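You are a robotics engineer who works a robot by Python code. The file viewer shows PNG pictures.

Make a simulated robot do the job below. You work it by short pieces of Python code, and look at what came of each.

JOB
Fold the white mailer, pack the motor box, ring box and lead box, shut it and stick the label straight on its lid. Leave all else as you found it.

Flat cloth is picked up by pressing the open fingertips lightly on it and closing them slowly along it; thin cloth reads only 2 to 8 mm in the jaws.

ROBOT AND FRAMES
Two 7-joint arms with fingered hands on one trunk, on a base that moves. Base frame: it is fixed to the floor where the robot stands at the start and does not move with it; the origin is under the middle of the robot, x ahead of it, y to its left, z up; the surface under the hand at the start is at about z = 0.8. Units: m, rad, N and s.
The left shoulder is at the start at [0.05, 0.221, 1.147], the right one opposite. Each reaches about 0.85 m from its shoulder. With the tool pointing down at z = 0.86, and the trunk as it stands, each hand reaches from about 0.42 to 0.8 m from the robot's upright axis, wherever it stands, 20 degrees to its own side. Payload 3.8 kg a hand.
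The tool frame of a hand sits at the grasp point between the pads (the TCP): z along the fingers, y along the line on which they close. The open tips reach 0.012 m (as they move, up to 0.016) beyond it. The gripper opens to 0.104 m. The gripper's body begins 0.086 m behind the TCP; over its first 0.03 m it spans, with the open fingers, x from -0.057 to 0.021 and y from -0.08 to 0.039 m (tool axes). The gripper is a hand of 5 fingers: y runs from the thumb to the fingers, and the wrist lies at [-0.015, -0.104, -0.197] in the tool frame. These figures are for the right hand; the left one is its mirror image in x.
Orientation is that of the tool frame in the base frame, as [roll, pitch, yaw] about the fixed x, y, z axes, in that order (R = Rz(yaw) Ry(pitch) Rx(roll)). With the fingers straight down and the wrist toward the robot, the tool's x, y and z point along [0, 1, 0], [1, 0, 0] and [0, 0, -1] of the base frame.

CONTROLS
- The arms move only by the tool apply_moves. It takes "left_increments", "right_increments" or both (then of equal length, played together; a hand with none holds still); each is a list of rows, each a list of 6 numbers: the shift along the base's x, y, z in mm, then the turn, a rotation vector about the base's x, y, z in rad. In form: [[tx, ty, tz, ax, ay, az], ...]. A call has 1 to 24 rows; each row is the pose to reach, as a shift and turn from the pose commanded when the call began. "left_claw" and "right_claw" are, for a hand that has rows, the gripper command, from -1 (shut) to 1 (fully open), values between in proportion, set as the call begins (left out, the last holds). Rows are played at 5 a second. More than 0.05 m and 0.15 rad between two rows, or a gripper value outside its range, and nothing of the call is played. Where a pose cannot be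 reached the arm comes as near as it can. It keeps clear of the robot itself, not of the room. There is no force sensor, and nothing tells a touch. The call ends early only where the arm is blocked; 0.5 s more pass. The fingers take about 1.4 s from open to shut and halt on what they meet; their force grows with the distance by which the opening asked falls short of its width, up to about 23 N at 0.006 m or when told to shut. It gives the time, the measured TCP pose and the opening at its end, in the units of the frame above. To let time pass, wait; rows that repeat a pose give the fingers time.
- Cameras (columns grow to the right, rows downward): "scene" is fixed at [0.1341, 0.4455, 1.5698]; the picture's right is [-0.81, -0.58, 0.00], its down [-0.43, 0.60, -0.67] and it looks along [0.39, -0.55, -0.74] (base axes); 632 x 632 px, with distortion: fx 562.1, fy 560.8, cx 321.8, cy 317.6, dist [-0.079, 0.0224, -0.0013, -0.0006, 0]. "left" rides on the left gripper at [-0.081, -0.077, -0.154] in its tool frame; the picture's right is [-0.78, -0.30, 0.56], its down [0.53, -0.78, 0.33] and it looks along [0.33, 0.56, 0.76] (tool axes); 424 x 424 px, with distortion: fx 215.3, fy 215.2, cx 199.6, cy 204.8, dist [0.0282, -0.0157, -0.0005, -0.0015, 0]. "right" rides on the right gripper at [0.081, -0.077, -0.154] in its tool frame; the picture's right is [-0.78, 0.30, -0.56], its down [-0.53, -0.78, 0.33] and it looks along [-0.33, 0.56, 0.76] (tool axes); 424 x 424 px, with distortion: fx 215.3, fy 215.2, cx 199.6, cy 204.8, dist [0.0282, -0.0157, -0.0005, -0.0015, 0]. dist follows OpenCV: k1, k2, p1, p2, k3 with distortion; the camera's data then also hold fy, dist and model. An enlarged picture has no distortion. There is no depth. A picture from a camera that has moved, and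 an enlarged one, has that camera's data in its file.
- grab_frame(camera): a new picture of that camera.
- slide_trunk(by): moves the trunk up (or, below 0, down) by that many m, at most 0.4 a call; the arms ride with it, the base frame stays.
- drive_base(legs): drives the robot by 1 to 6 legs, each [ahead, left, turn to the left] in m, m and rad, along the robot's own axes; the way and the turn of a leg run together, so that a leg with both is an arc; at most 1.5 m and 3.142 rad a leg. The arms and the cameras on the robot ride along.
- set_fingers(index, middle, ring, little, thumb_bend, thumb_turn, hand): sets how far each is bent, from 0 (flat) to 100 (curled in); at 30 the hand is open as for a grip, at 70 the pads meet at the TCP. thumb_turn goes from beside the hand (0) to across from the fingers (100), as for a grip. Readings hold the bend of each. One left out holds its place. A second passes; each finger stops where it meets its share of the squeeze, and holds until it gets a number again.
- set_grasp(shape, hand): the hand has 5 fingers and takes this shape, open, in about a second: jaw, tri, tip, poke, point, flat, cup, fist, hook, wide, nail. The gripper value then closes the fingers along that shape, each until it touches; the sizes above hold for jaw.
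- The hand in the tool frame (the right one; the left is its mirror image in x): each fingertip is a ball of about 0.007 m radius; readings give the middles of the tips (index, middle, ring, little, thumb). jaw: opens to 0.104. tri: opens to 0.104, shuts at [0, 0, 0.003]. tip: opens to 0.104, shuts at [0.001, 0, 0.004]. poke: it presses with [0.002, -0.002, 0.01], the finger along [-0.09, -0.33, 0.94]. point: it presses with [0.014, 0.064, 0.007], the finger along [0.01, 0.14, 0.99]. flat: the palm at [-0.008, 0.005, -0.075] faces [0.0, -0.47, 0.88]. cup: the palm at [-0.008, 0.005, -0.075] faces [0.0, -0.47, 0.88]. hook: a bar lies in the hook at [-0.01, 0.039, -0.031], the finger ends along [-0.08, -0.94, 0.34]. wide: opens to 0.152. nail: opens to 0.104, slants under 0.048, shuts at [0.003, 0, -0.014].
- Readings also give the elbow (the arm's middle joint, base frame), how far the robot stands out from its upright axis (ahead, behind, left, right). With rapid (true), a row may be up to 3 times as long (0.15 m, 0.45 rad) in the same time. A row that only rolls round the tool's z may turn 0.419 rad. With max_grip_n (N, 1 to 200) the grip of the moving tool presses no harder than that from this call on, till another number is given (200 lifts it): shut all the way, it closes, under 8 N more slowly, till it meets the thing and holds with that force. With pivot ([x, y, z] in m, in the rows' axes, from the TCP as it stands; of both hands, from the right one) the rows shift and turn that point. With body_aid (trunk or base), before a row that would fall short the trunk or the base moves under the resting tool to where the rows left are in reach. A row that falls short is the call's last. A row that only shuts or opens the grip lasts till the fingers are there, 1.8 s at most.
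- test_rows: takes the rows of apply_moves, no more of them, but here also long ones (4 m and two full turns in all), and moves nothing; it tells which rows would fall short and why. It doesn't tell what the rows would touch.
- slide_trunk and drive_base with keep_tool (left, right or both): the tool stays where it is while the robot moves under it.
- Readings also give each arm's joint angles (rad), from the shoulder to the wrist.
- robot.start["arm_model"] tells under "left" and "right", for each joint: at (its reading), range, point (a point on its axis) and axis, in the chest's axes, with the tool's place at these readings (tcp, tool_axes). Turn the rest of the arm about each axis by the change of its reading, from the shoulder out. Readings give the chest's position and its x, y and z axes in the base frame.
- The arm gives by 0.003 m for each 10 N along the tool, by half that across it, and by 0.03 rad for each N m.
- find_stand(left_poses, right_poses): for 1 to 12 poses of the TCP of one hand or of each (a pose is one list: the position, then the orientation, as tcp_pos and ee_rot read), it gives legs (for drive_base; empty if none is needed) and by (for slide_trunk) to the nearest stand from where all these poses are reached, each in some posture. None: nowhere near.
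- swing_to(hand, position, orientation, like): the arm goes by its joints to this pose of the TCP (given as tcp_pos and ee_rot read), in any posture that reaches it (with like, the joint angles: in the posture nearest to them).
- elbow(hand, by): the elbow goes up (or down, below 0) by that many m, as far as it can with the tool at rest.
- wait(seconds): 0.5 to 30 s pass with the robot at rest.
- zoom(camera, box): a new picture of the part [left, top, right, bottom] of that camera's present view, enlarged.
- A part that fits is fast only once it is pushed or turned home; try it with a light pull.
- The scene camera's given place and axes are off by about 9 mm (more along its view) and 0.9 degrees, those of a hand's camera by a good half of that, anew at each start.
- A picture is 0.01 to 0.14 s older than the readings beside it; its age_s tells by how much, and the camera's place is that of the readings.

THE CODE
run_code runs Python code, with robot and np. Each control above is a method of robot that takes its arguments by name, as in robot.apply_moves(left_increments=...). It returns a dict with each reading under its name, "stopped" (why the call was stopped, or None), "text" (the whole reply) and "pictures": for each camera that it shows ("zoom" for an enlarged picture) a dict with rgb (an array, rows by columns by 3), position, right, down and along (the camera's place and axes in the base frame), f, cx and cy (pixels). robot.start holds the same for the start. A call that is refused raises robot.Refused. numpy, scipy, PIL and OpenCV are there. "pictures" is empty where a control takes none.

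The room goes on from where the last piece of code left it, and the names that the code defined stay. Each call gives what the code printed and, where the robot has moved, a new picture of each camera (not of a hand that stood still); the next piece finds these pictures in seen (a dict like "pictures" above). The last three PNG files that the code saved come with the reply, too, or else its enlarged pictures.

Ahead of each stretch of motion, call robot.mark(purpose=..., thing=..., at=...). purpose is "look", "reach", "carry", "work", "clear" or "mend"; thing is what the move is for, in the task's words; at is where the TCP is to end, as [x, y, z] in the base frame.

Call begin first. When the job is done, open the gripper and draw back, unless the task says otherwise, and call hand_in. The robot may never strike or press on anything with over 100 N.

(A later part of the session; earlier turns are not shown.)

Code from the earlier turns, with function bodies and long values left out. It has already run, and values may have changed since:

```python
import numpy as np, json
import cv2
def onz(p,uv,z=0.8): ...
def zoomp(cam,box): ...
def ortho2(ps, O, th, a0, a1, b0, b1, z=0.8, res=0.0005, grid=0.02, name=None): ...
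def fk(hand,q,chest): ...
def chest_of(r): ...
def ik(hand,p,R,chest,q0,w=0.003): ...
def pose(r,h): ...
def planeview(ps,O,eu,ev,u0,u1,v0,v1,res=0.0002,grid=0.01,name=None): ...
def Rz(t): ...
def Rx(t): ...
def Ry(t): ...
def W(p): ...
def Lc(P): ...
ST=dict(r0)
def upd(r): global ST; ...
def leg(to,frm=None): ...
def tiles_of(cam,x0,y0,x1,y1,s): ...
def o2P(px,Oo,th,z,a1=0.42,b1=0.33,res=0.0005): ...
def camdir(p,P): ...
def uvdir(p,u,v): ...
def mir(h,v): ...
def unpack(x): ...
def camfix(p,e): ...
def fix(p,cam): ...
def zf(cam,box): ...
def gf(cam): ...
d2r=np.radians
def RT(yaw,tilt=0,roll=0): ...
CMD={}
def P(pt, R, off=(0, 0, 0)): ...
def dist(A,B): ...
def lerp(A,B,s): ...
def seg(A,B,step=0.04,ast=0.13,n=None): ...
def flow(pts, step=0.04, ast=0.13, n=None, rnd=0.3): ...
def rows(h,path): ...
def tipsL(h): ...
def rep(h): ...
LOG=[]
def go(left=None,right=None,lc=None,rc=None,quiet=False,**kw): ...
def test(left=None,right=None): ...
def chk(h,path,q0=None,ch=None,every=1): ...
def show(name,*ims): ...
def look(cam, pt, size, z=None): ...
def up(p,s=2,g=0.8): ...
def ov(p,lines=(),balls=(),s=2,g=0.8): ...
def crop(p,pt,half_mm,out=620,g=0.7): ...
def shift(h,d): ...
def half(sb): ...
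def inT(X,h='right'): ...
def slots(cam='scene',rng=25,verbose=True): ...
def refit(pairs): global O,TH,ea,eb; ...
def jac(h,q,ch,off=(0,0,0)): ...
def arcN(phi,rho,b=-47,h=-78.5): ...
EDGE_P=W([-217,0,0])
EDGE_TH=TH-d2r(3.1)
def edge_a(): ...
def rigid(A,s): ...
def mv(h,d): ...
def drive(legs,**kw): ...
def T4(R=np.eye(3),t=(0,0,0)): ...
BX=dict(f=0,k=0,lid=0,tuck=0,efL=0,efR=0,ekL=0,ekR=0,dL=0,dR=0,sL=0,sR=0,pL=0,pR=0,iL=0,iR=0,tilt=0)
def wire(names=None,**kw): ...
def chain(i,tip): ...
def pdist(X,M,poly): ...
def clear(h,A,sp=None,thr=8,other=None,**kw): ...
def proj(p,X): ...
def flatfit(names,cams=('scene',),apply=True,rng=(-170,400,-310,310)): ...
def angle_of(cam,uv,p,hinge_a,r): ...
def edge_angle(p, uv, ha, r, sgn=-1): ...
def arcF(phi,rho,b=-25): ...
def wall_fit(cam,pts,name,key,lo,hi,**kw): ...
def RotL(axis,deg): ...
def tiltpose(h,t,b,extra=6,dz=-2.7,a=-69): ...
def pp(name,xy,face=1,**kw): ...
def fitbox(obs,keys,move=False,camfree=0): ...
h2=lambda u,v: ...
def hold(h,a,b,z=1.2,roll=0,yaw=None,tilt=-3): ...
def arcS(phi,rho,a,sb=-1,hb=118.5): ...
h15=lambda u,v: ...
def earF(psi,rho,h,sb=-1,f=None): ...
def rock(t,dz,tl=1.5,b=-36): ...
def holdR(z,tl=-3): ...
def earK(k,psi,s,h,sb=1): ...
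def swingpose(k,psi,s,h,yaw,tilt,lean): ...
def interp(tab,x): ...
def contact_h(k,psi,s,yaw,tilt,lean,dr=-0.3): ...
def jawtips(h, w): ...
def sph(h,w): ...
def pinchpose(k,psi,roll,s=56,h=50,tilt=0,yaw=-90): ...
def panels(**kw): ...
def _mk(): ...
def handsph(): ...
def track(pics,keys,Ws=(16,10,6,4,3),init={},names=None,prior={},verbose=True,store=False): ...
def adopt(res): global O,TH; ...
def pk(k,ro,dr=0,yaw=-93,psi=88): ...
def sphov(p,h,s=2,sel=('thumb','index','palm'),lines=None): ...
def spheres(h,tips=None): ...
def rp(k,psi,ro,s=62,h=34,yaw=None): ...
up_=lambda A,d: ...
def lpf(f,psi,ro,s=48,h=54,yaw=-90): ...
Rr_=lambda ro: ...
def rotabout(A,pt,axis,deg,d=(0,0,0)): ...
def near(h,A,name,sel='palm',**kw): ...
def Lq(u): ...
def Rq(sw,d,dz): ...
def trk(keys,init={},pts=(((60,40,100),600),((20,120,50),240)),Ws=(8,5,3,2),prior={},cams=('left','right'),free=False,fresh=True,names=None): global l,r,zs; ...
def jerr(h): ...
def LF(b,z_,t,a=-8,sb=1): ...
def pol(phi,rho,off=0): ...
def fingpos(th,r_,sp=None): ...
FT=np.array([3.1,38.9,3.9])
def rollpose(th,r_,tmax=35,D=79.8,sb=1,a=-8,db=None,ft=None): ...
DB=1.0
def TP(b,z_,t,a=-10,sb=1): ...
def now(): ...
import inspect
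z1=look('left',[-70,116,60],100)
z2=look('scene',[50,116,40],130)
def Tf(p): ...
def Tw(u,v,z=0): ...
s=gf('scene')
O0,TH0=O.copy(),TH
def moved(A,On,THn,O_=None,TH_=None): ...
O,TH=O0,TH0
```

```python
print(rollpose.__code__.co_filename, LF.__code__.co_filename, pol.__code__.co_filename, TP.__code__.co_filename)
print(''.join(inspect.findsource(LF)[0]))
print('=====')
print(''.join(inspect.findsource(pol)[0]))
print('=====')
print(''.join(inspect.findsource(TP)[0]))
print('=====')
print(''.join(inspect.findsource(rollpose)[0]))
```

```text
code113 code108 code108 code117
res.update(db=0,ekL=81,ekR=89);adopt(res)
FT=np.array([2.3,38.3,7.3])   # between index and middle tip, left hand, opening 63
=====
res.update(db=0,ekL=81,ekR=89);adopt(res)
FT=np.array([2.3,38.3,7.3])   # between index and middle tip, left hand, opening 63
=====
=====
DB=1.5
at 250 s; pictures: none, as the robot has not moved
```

```python
On=Tw(118,50);THn=EDGE_TH
L0,R0_=CMD['left'],CMD['right']
def rigid(A,s,dz): 
    B=moved(A,O0+(On-O0)*s,TH0+(THn-TH0)*s,O0,TH0);return (B[0]+[0,0,dz/1000],B[1])
S=[0,0.08,0.25,0.5,0.75,0.92,1,1]
pl=[rigid(L0,s,d) for s,d in zip(S,[4,5.5,6,6,6,5.5,4,0.3])]
pr=[rigid(R0_,s,d) for s,d in zip(S,[4.5,6,6.5,6.5,6.5,6,4.5,1.5])]
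robot.mark(purpose='carry',thing='white mailer: square onto the table',at=pl[-1][0].tolist())
O,TH=On,THn
go(left=pl,right=pr)
print(tipsL('left').round(1))
BX.update(f=86.5,k=87,sL=91,sR=32)
res=trk(['f','k','sL','sR','efR','ekR'],dict(db=1),pts=(((40,0,100),520),((0,110,50),260)),prior=dict(f=2,sL=1,efR=1,ekR=1))
```

```text
TEXT ["left joints allow a turn about the tool's z of: [1.92, -2.618]", "right joints allow a turn about the tool's z of: [1.222, -3.84]"]
left tcp [-11.1 121.8  36.8] err [-0.1  0.3  2.4] rot [-4. -3. -1.] w 0.0129 bend [66.0, 65.0, 65.0, 67.0, 67.0, 100.0] q [0.92, 0.623, -0.644, 1.374, 1.47, -1.501, -1.15]
right tcp [  12.5 -113.3   38.5] err [-1.5  1.3  4.1] rot [5. 4. 1.] w 0.0005 bend [72.0, 72.0, 71.0, 72.0, 64.0, 100.0] q [0.471, 0.562, -0.567, 1.862, 0.929, -0.759, -1.443]
[[-17.8 108.6  34.2]
 [ -0.3 107.5  34.1]
 [ 15.4 106.7  37.6]
 [ 30.9 109.3  49. ]
 [-12.7 126.3  36.7]]
{'da': -1.3, 'db': -1.4, 'dz': 0.0, 'rx': -0.0, 'ry': -0.0, 'rz': 0.0, 'f': 86.6, 'k': 85.5, 'sL': 90.8, 'sR': 32.1, 'efR': 82.3, 'ekR': 89.4} off [-1.1  0.6  1.9 -2.6  1.1 -0.4] n 301 med 0.26 inl 1.00
at 252 s; pictures: scene, right, left, a.png, b.png
```

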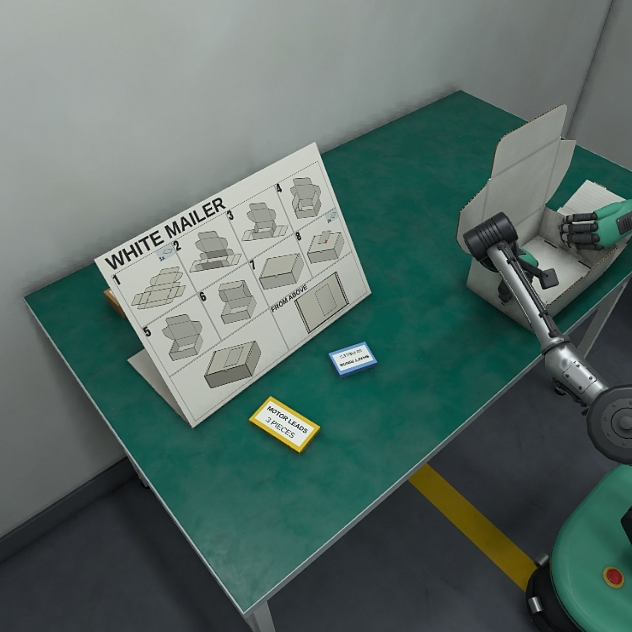

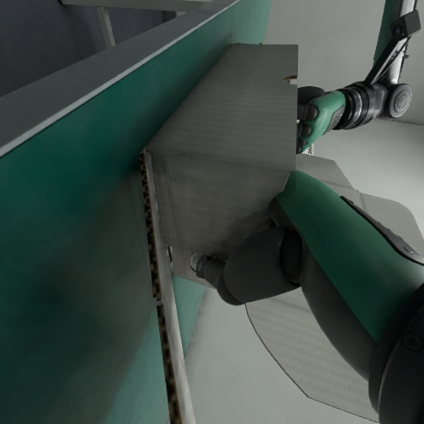

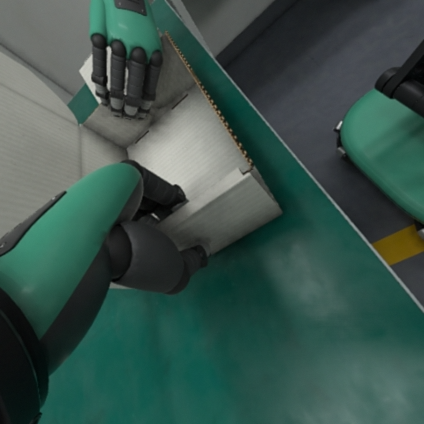

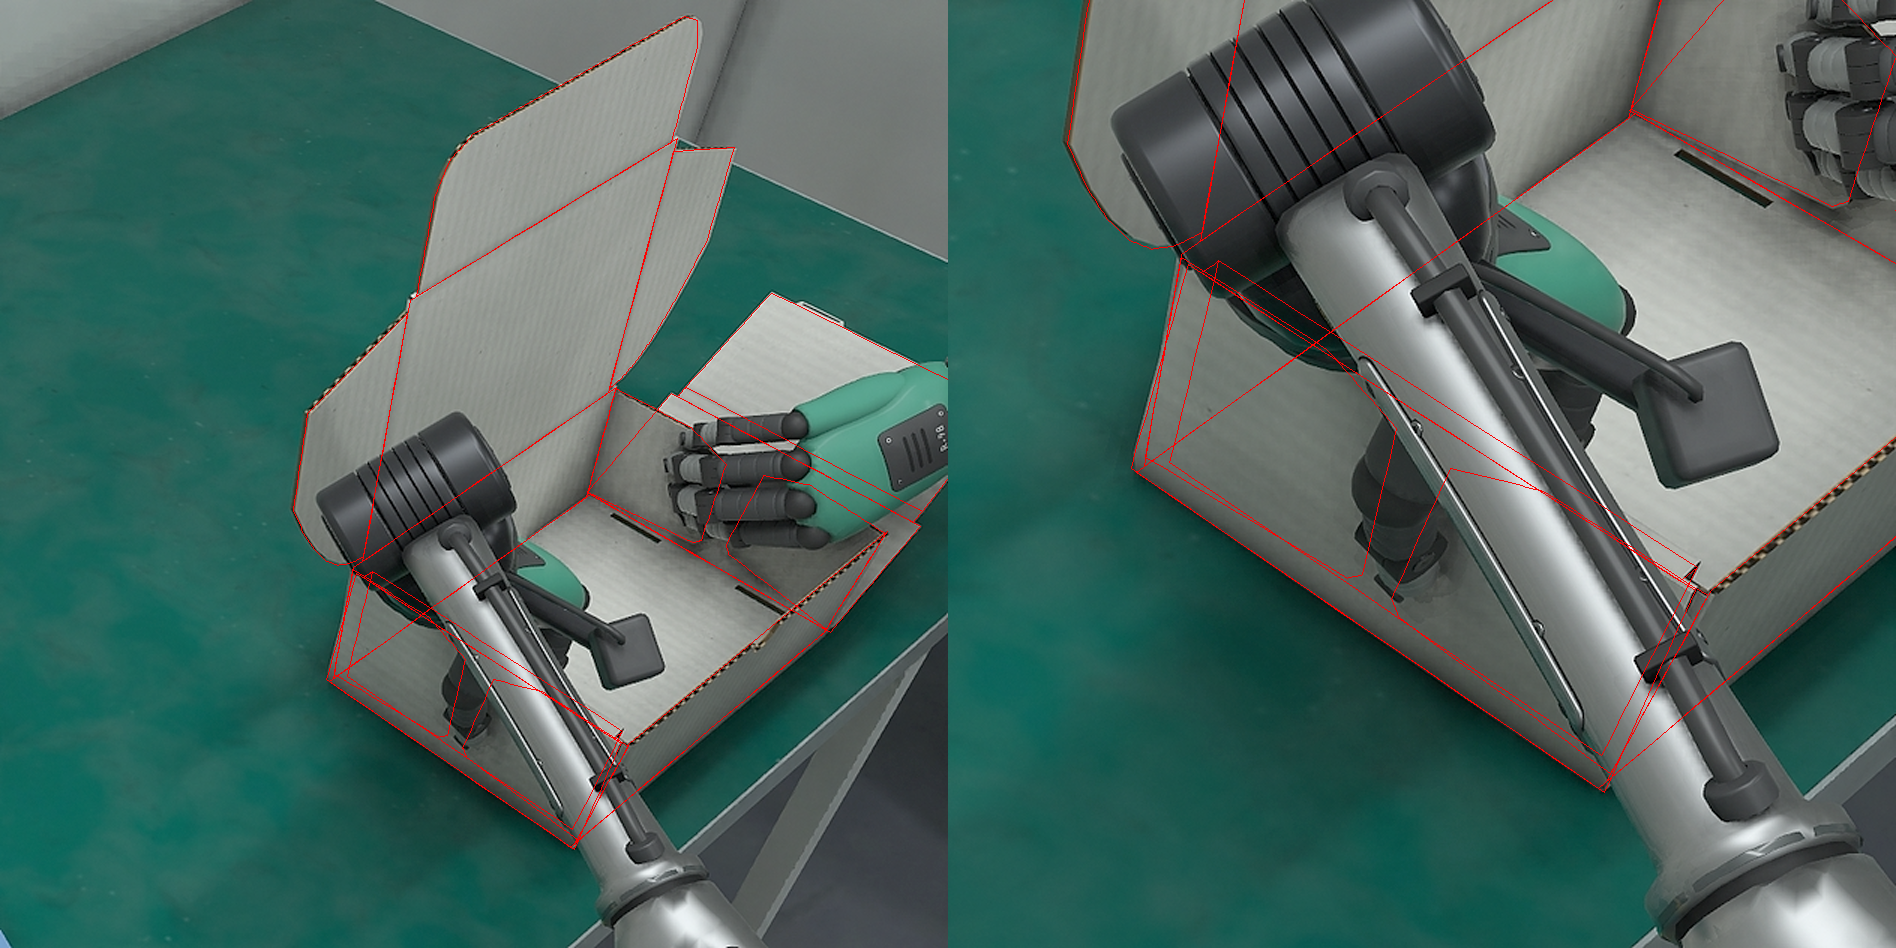

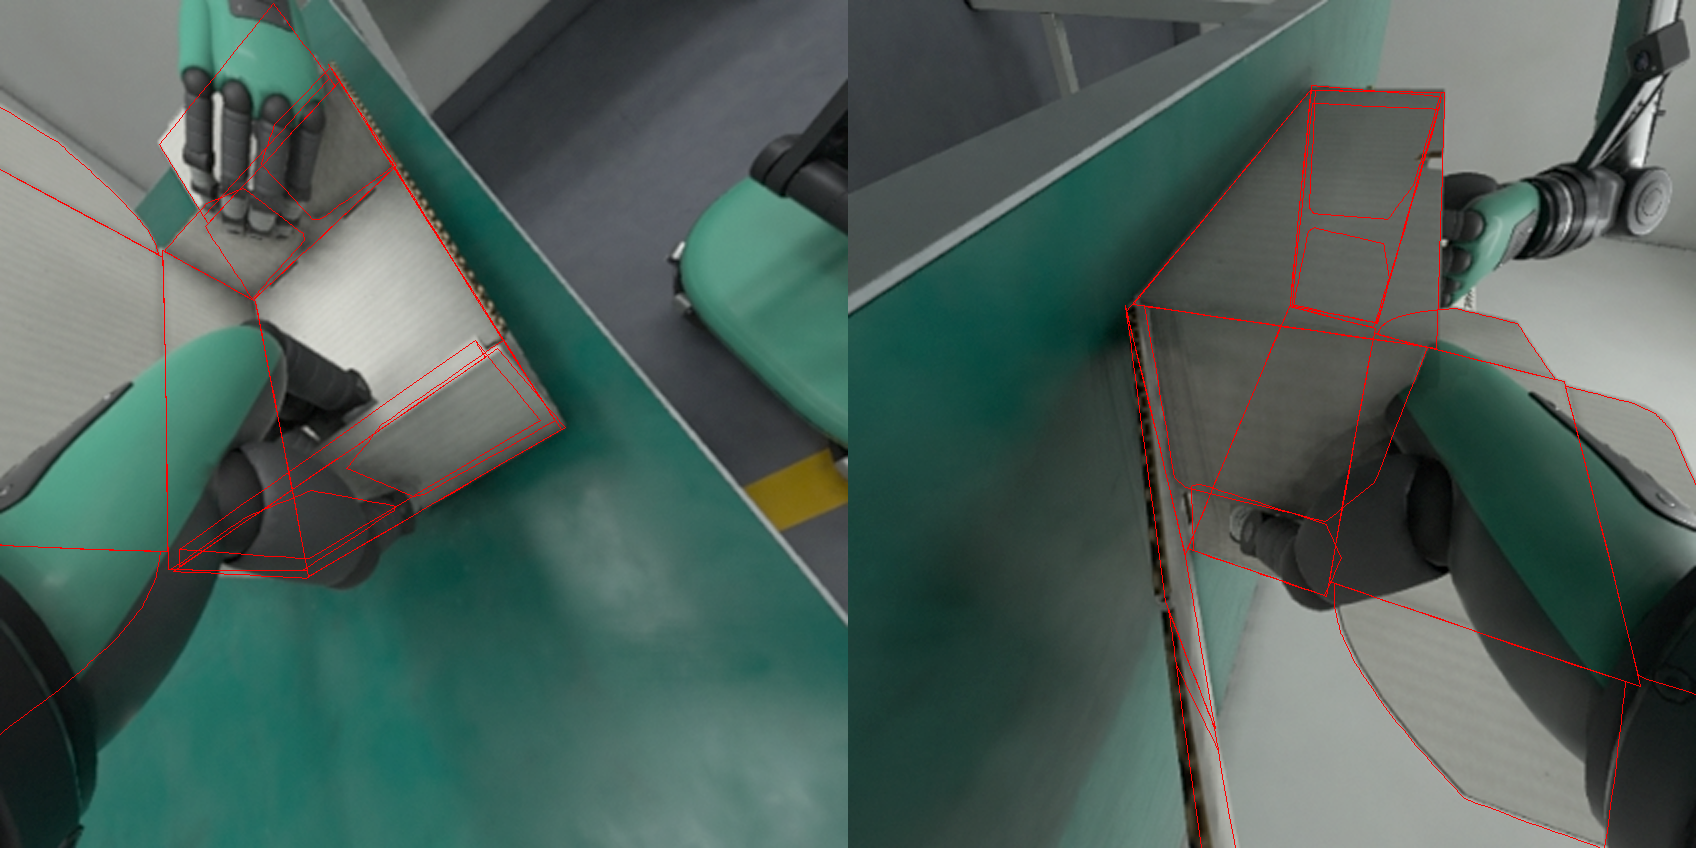

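```python
adopt(res)
c=CMD['right']
def RF(b,z_,t,a=-8): return LF(-b,z_,t,a,sb=-1)
preR=RF(281,76,29)
wp=[up_(c,[-1,1,9]),P([-10,-122,105],RT(91,4,0) ) ,RF(205,135,12),RF(292,118,26),preR]
wp[1]=(wp[1][0],lerp(c,wp[1],0.6)[1])
pr=[up_(c,[0,0,3]),up_(c,[-1,1,9])]+flow(wp,step=0.042,ast=0.13)
for i,A in enumerate(pr): print(i,Lc(A[0]).round(0),clear('right',A,sp=sph('right',min(63,3+14*(i+1))),other=(pose(ST,'left'),None),thr=8))
chk('right',pr,every=3);test(right=pr)
```

```text
O [ 0.266 -0.443  0.799] TH -12.21 edge a -116.7
0 [  15. -113.   37.] ['f:palm 5', 'efR:palm -6', 'ekR:thumbT 0']
1 [  14. -112.   43.] ['f:palm 6', 'efR:palm -1', 'ekR:thumbT 6']
2 [   9. -114.   57.] []
3 [   3. -117.   71.] []
4 [  -2. -119.   85.] []
5 [  -7. -125.   97.] []
6 [ -10. -143.  108.] []
7 [ -11. -179.  117.] []
8 [ -11. -217.  125.] []
9 [ -11. -253.  126.] []
10 [ -11. -292.  116.] []
11 [ -11. -324.  100.] []
12 [ -11. -317.   61.] []
0 [ 0.47  0.56 -0.57  1.86  0.92 -0.76 -1.44] e0.0 elb [-394. -411.  113.] wr [-124. -231.  167.]
3 [ 0.62  0.55 -0.54  1.87  1.03 -1.06 -1.24] e0.0 elb [-360. -410.  131.] wr [-100. -233.  231.]
6 [ 0.82  0.53 -0.49  1.71  1.29 -1.42 -1.08] e0.0 elb [-318. -405.  161.] wr [ -50. -264.  292.]
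9 [ 0.92  0.6  -0.34  1.34  1.6  -1.71 -1.18] e0.0 elb [-308. -426.  190.] wr [   4. -400.  293.]
12 [ 0.86  0.59 -0.22  0.94  1.75 -1.77 -1.57] e0.0 elb [-316. -427.  181.] wr [   4. -504.  183.]
every row is in reach
right fingertips at the last pose, as now bent (base frame): [[0.183, -0.748, 0.858], [0.2, -0.751, 0.857], [0.215, -0.755, 0.859], [0.228, -0.763, 0.872], [0.187, -0.76, 0.853]]
at 252 s; pictures: scene
```

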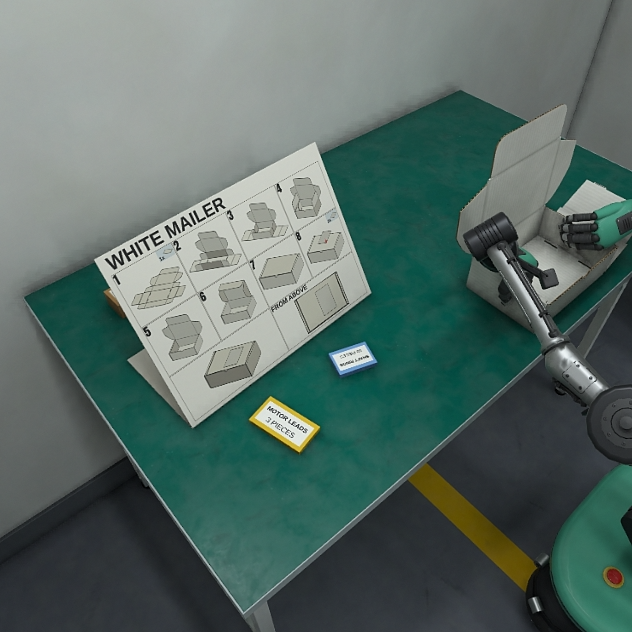

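```python
robot.mark(purpose='reach',thing='white mailer: right side wall',at=preR[0].tolist())
go(right=pr,rc=63/52-1);rep('left')
print(np.array(ST['right_fingertips'])*1000)
res=trk(['f','k','sL','sR','efR','ekR'],dict(ekR=83,efR=82),pts=(((40,0,100),520),((0,-140,50),260)),Ws=(12,8,5,3,2),free=True,prior=dict(f=2,sL=1))
```

```text
TEXT ["right joints allow a turn about the tool's z of: [4.538, -0.524]"]
right tcp [ -12.6 -316.1   59.8] err [-1.5  0.8 -0.8] rot [ 5. -0. -2.] w 0.0633 bend [46.0, 46.0, 46.0, 46.0, 46.0, 99.0] q [0.853, 0.595, -0.223, 0.949, 1.759, -1.768, -1.573]
left tcp [ -9.5 123.1  37.1] err [0.2 0.2 2.7] rot [-1. -4.  1.] w 0.0105 bend [65.0, 65.0, 65.0, 68.0, 68.0, 100.0] q [0.92, 0.625, -0.642, 1.377, 1.47, -1.501, -1.147]
[[  6.8  38.1   4.1]
 [-11.5  38.9   4.4]
 [-28.2  38.6   0.4]
 [-42.   38.6 -11.2]
 [  0.2 -39.5   2.7]]
{'da': 3.6, 'db': 1.6, 'dz': 1.1, 'rx': -0.1, 'ry': -0.2, 'rz': 2.1, 'f': 86.9, 'k': 84.1, 'sL': 90.1, 'sR': 31.7, 'efR': 80.7, 'ekR': 77.7} off [-0.8 -0.1  1.  -2.2 -1.2 -1. ] n 460 med 0.26 inl 1.00
at 256 s; pictures: scene, right, a.png, b.png
```

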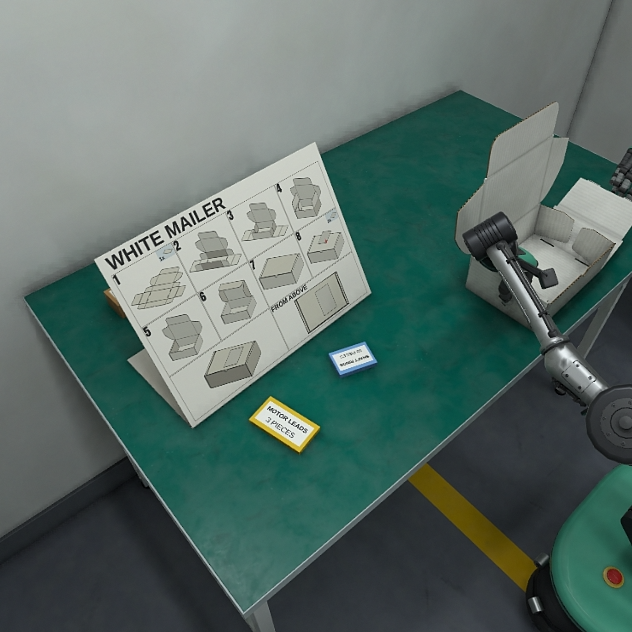

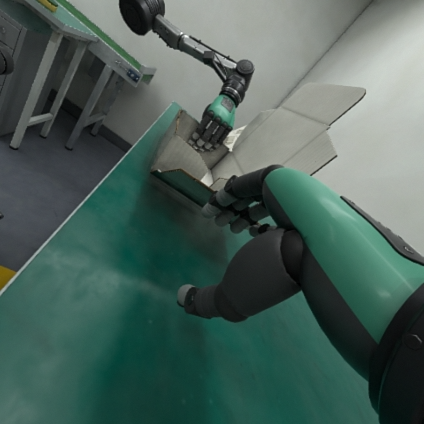

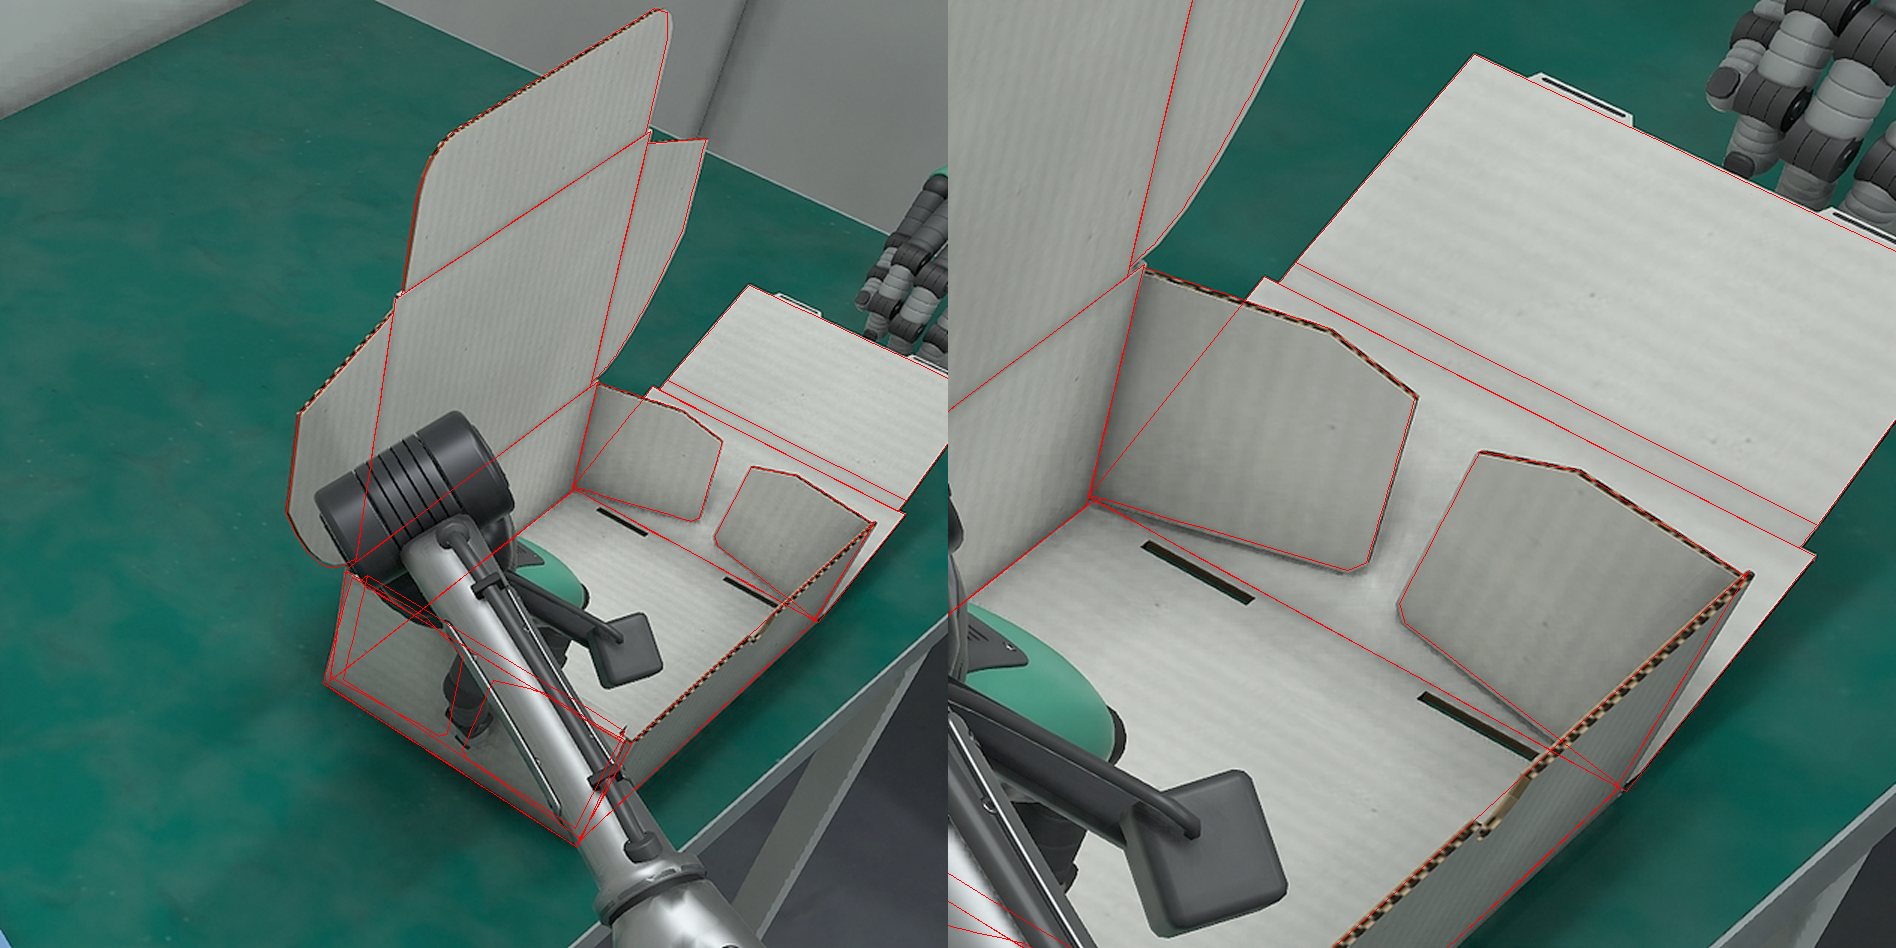

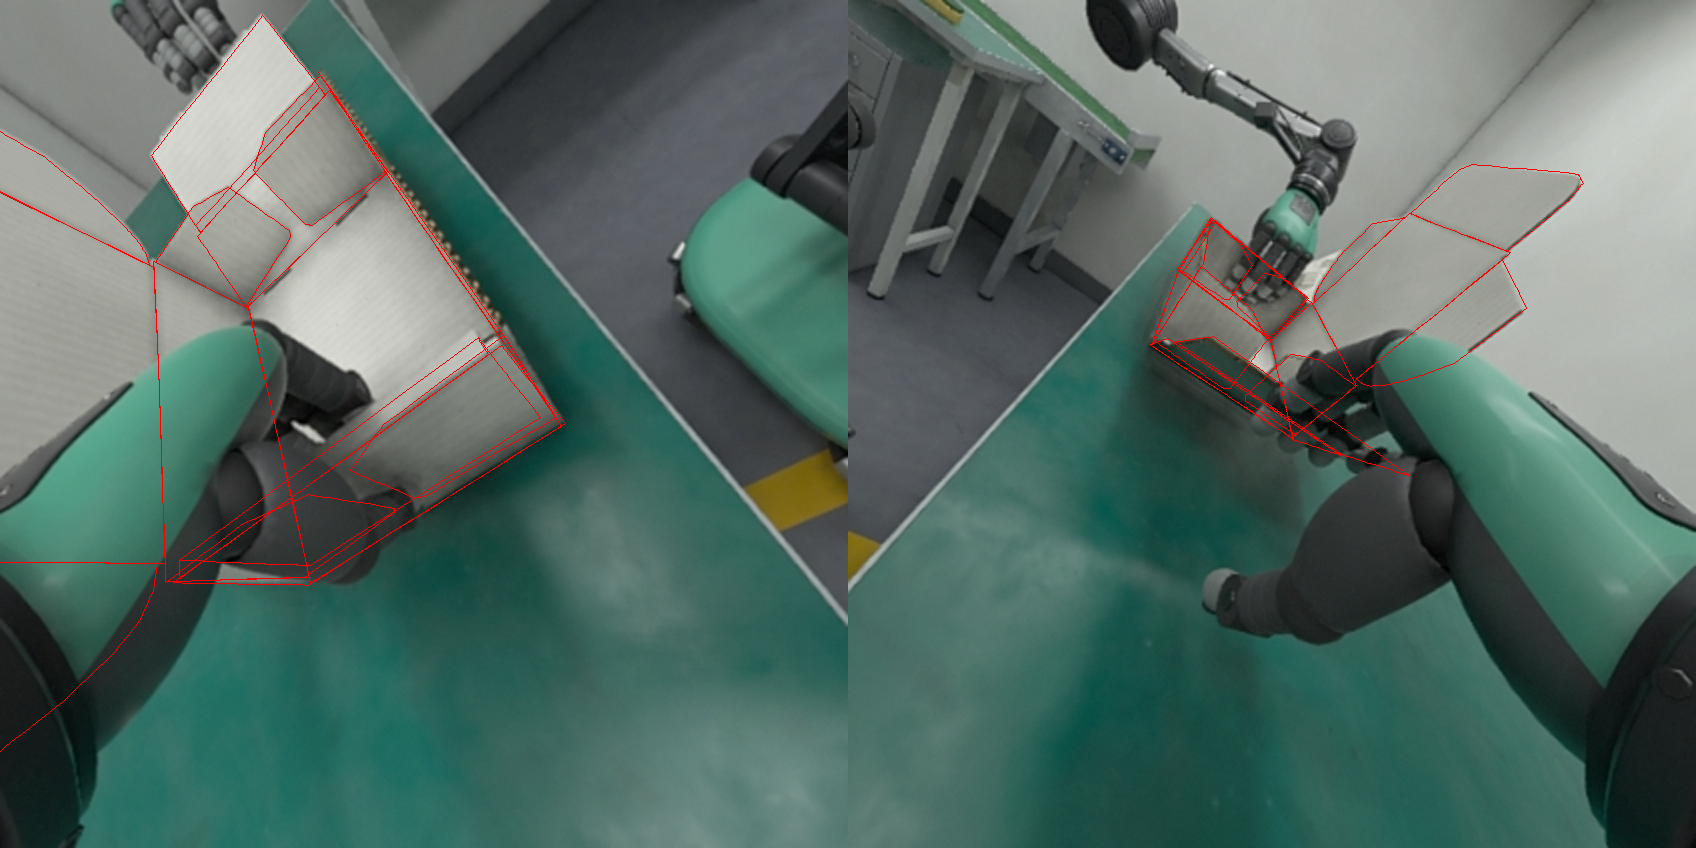

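```python
adopt(res)
def edgepose(phi,i,rho=160):
    b,z_=pol(phi,rho);return RF(b+9.5,z_-11-0.5*i,29+0.7*i)
PH=[(32,0,161),(36,1,160.5),(41,2,160),(47,3,160),(54,4,160),(61,5,160),(68,6,159.7),(76,7,158.7),(83,8,156.6)]
pr=[edgepose(*x) for x in PH]
print([ (round(dist(a,b)[0]*1000),round(dist(a,b)[1],2)) for a,b in zip([CMD['right']]+pr,pr)])
robot.mark(purpose='work',thing='white mailer: roll right side wall',at=RF(106,45,25)[0].tolist())
go(right=pr[:5]);rep('left')
res=trk(['f','k','sL','sR','efR','ekR'],dict(ekR=84,efR=85,sR=52),pts=(((40,0,100),520),((0,-140,50),260)),Ws=(14,8,5,3,2),free=True,prior=dict(f=2,sL=1,dz=.3,rx=.3))
```

```text
O [ 0.27  -0.442  0.799] TH -10.11 edge a -120.3
[(21, 0.04), (11, 0.01), (13, 0.01), (16, 0.01), (19, 0.01), (19, 0.01), (19, 0.01), (22, 0.01), (20, 0.01)]
TEXT ["right joints allow a turn about the tool's z of: [4.538, -0.524]"]
right tcp [ -10.6 -261.9  101. ] err [ 0.5 -1.3  0.3] rot [ 4. -5. -1.] w 0.0638 bend [46.0, 45.0, 46.0, 46.0, 46.0, 99.0] q [0.897, 0.515, -0.23, 1.028, 1.766, -1.745, -1.454]
left tcp [ -8.7 122.5  37.1] err [0.2 0.8 2.7] rot [-1. -4.  1.] w 0.0104 bend [65.0, 65.0, 65.0, 68.0, 68.0, 100.0] q [0.92, 0.625, -0.642, 1.375, 1.47, -1.501, -1.147]
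{'da': 0.8, 'db': 2.0, 'dz': 1.9, 'rx': -0.2, 'ry': -0.2, 'rz': 0.7, 'f': 85.4, 'k': 84.1, 'sL': 89.7, 'sR': 54.4, 'efR': 83.2, 'ekR': 84.5} off [-0.1 -1.5  0.  -0.9 -2.1 -0.2] n 477 med 0.25 inl 1.00
at 257 s; pictures: scene, right, a.png, b.png
```

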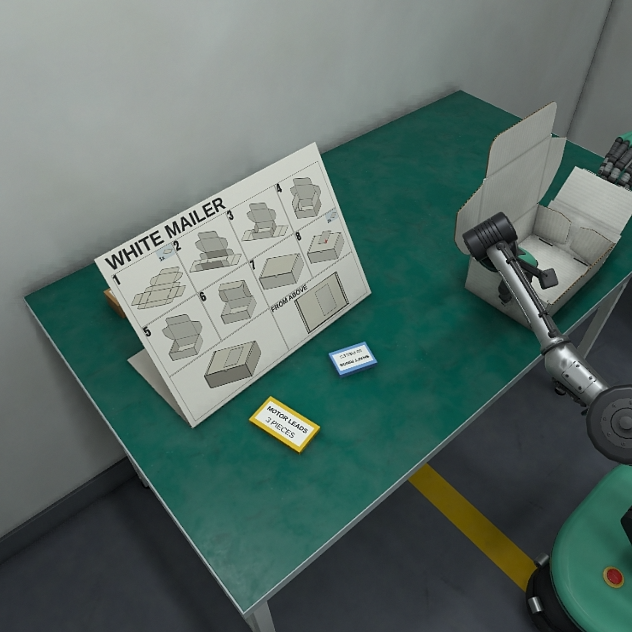

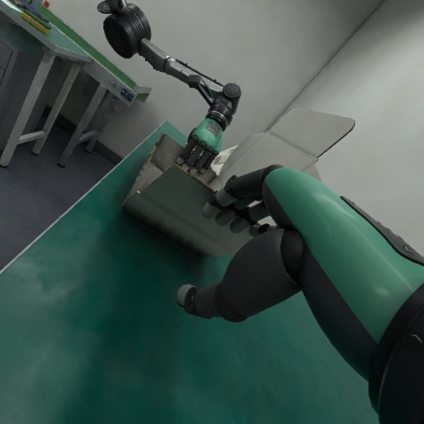

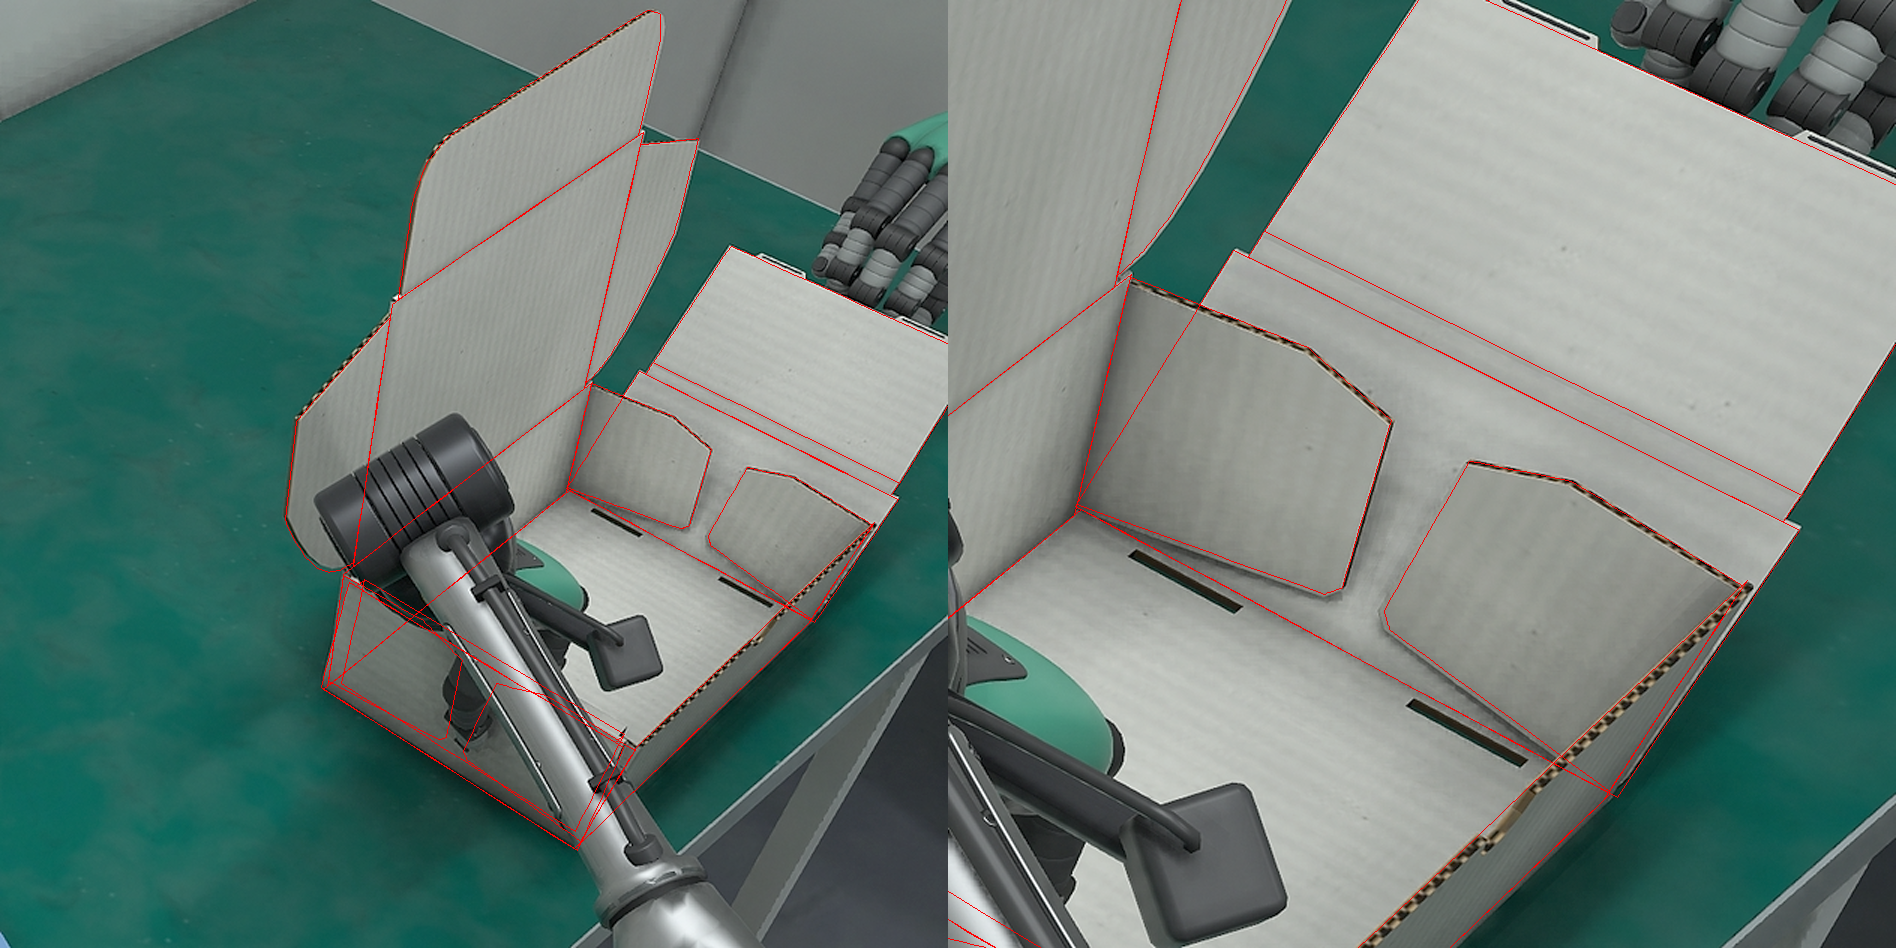

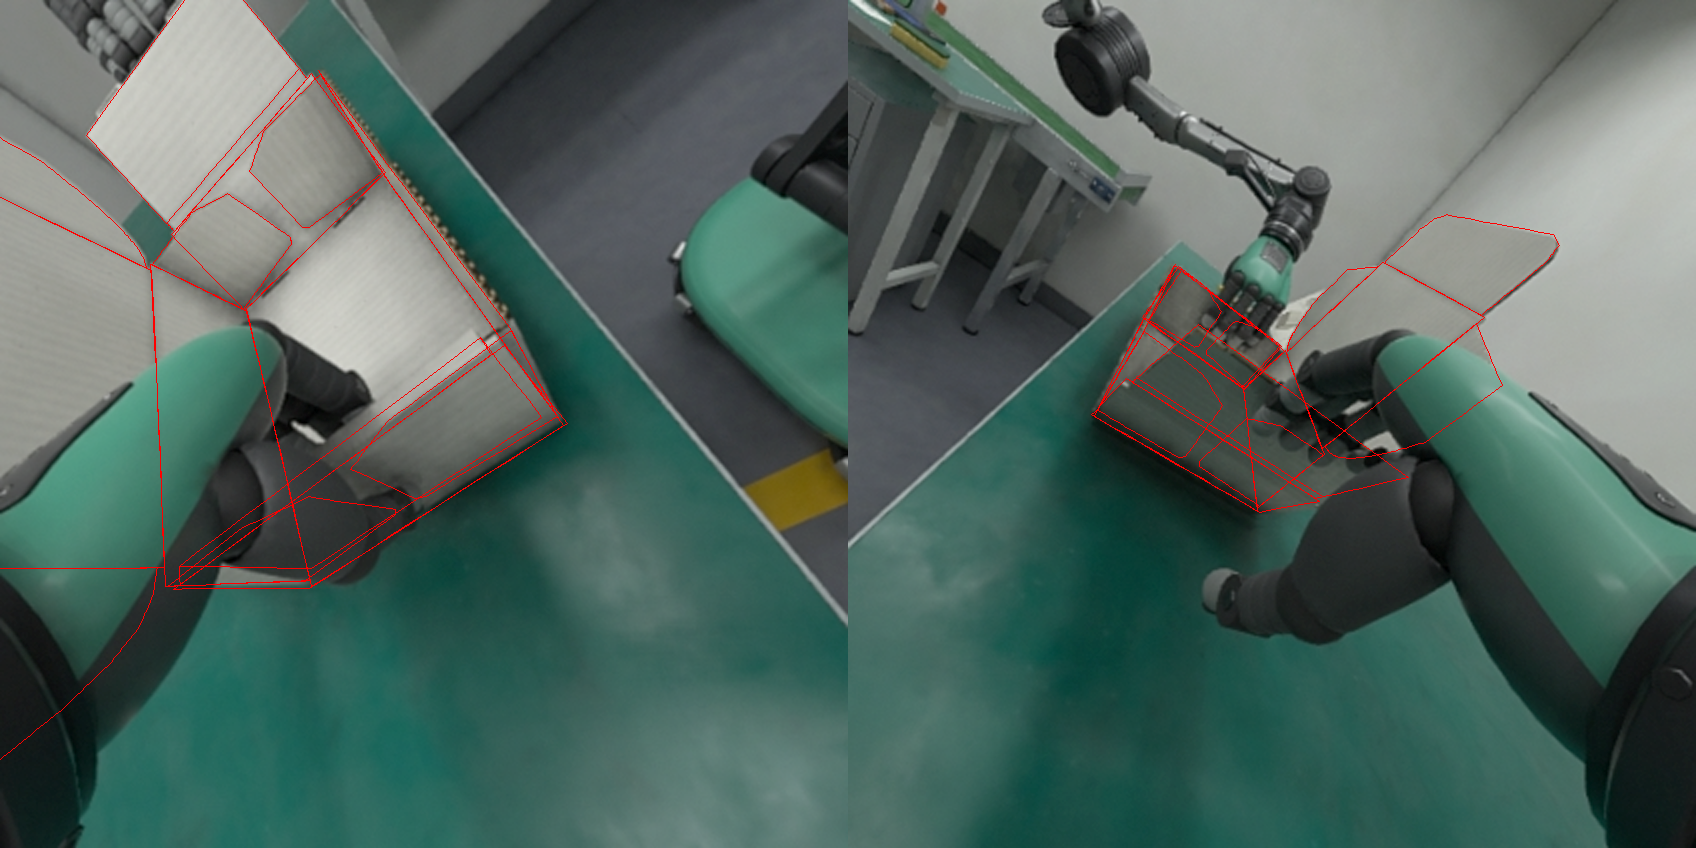

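```python
adopt(res);DB=0.0
def RR(th,r_): 
    b,z_,t=rollpose(th,r_,db=0);return RF(b,z_,t)
pr=[edgepose(*x) for x in PH[5:]]+[RF(137.5,141.5,35)]+[RR(*x) for x in [(0,62),(10,59),(22,57),(36,56),(50,56)]]
print([ (round(dist(a,b)[0]*1000),round(dist(a,b)[1],2)) for a,b in zip([CMD['right']]+pr,pr)])
for A in pr[3:]: print(clear('right',A,thr=6,other=(pose(ST,'left'),None),sR=90,pR=20,iR=20))
go(right=pr);rep('left')
BX.update(sR=90,ekR=90,efR=90)
res=trk(['f','k','sL','sR','pR','iR'],dict(pR=24,iR=22),pts=(((40,0,100),520),((0,-120,70),220)),Ws=(12,8,5,3,2),free=True,prior=dict(f=2,sL=1,dz=.3,rx=.3))
```

```text
O [ 0.271 -0.441  0.799] TH -9.41 edge a -121.0
[(21, 0.02), (19, 0.01), (22, 0.01), (20, 0.01), (13, 0.01), (10, 0.0), (11, 0.0), (13, 0.0), (15, 0.0), (15, 0.0)]
[]
[]
[]
[]
[]
['iR:middleT 2']
['iR:middle2 -8']
TEXT ["right joints allow a turn about the tool's z of: [4.014, -1.745]"]
right tcp [ -11.  -116.   109.3] err [ 0.1 -0.5 -0.1] rot [ 4. -3.  2.] w 0.0633 bend [46.0, 45.0, 46.0, 46.0, 46.0, 99.0] q [0.846, 0.328, -0.326, 1.225, 1.71, -1.532, -1.285]
left tcp [ -7.9 120.3  37. ] err [0.3 0.5 2.6] rot [-1. -5.  1.] w 0.0104 bend [65.0, 65.0, 66.0, 68.0, 68.0, 100.0] q [0.922, 0.627, -0.641, 1.381, 1.471, -1.503, -1.143]
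{'da': 2.0, 'db': -1.4, 'dz': 1.2, 'rx': 0.2, 'ry': -0.0, 'rz': 0.6, 'f': 84.7, 'k': 84.2, 'sL': 89.8, 'sR': 88.5, 'pR': 66.5, 'iR': -18.9} off [ 0.  -2.2  1.4  0.7 -0.4  2.4] n 476 med 0.31 inl 1.00
at 259 s; pictures: scene, right, a.png, b.png
```

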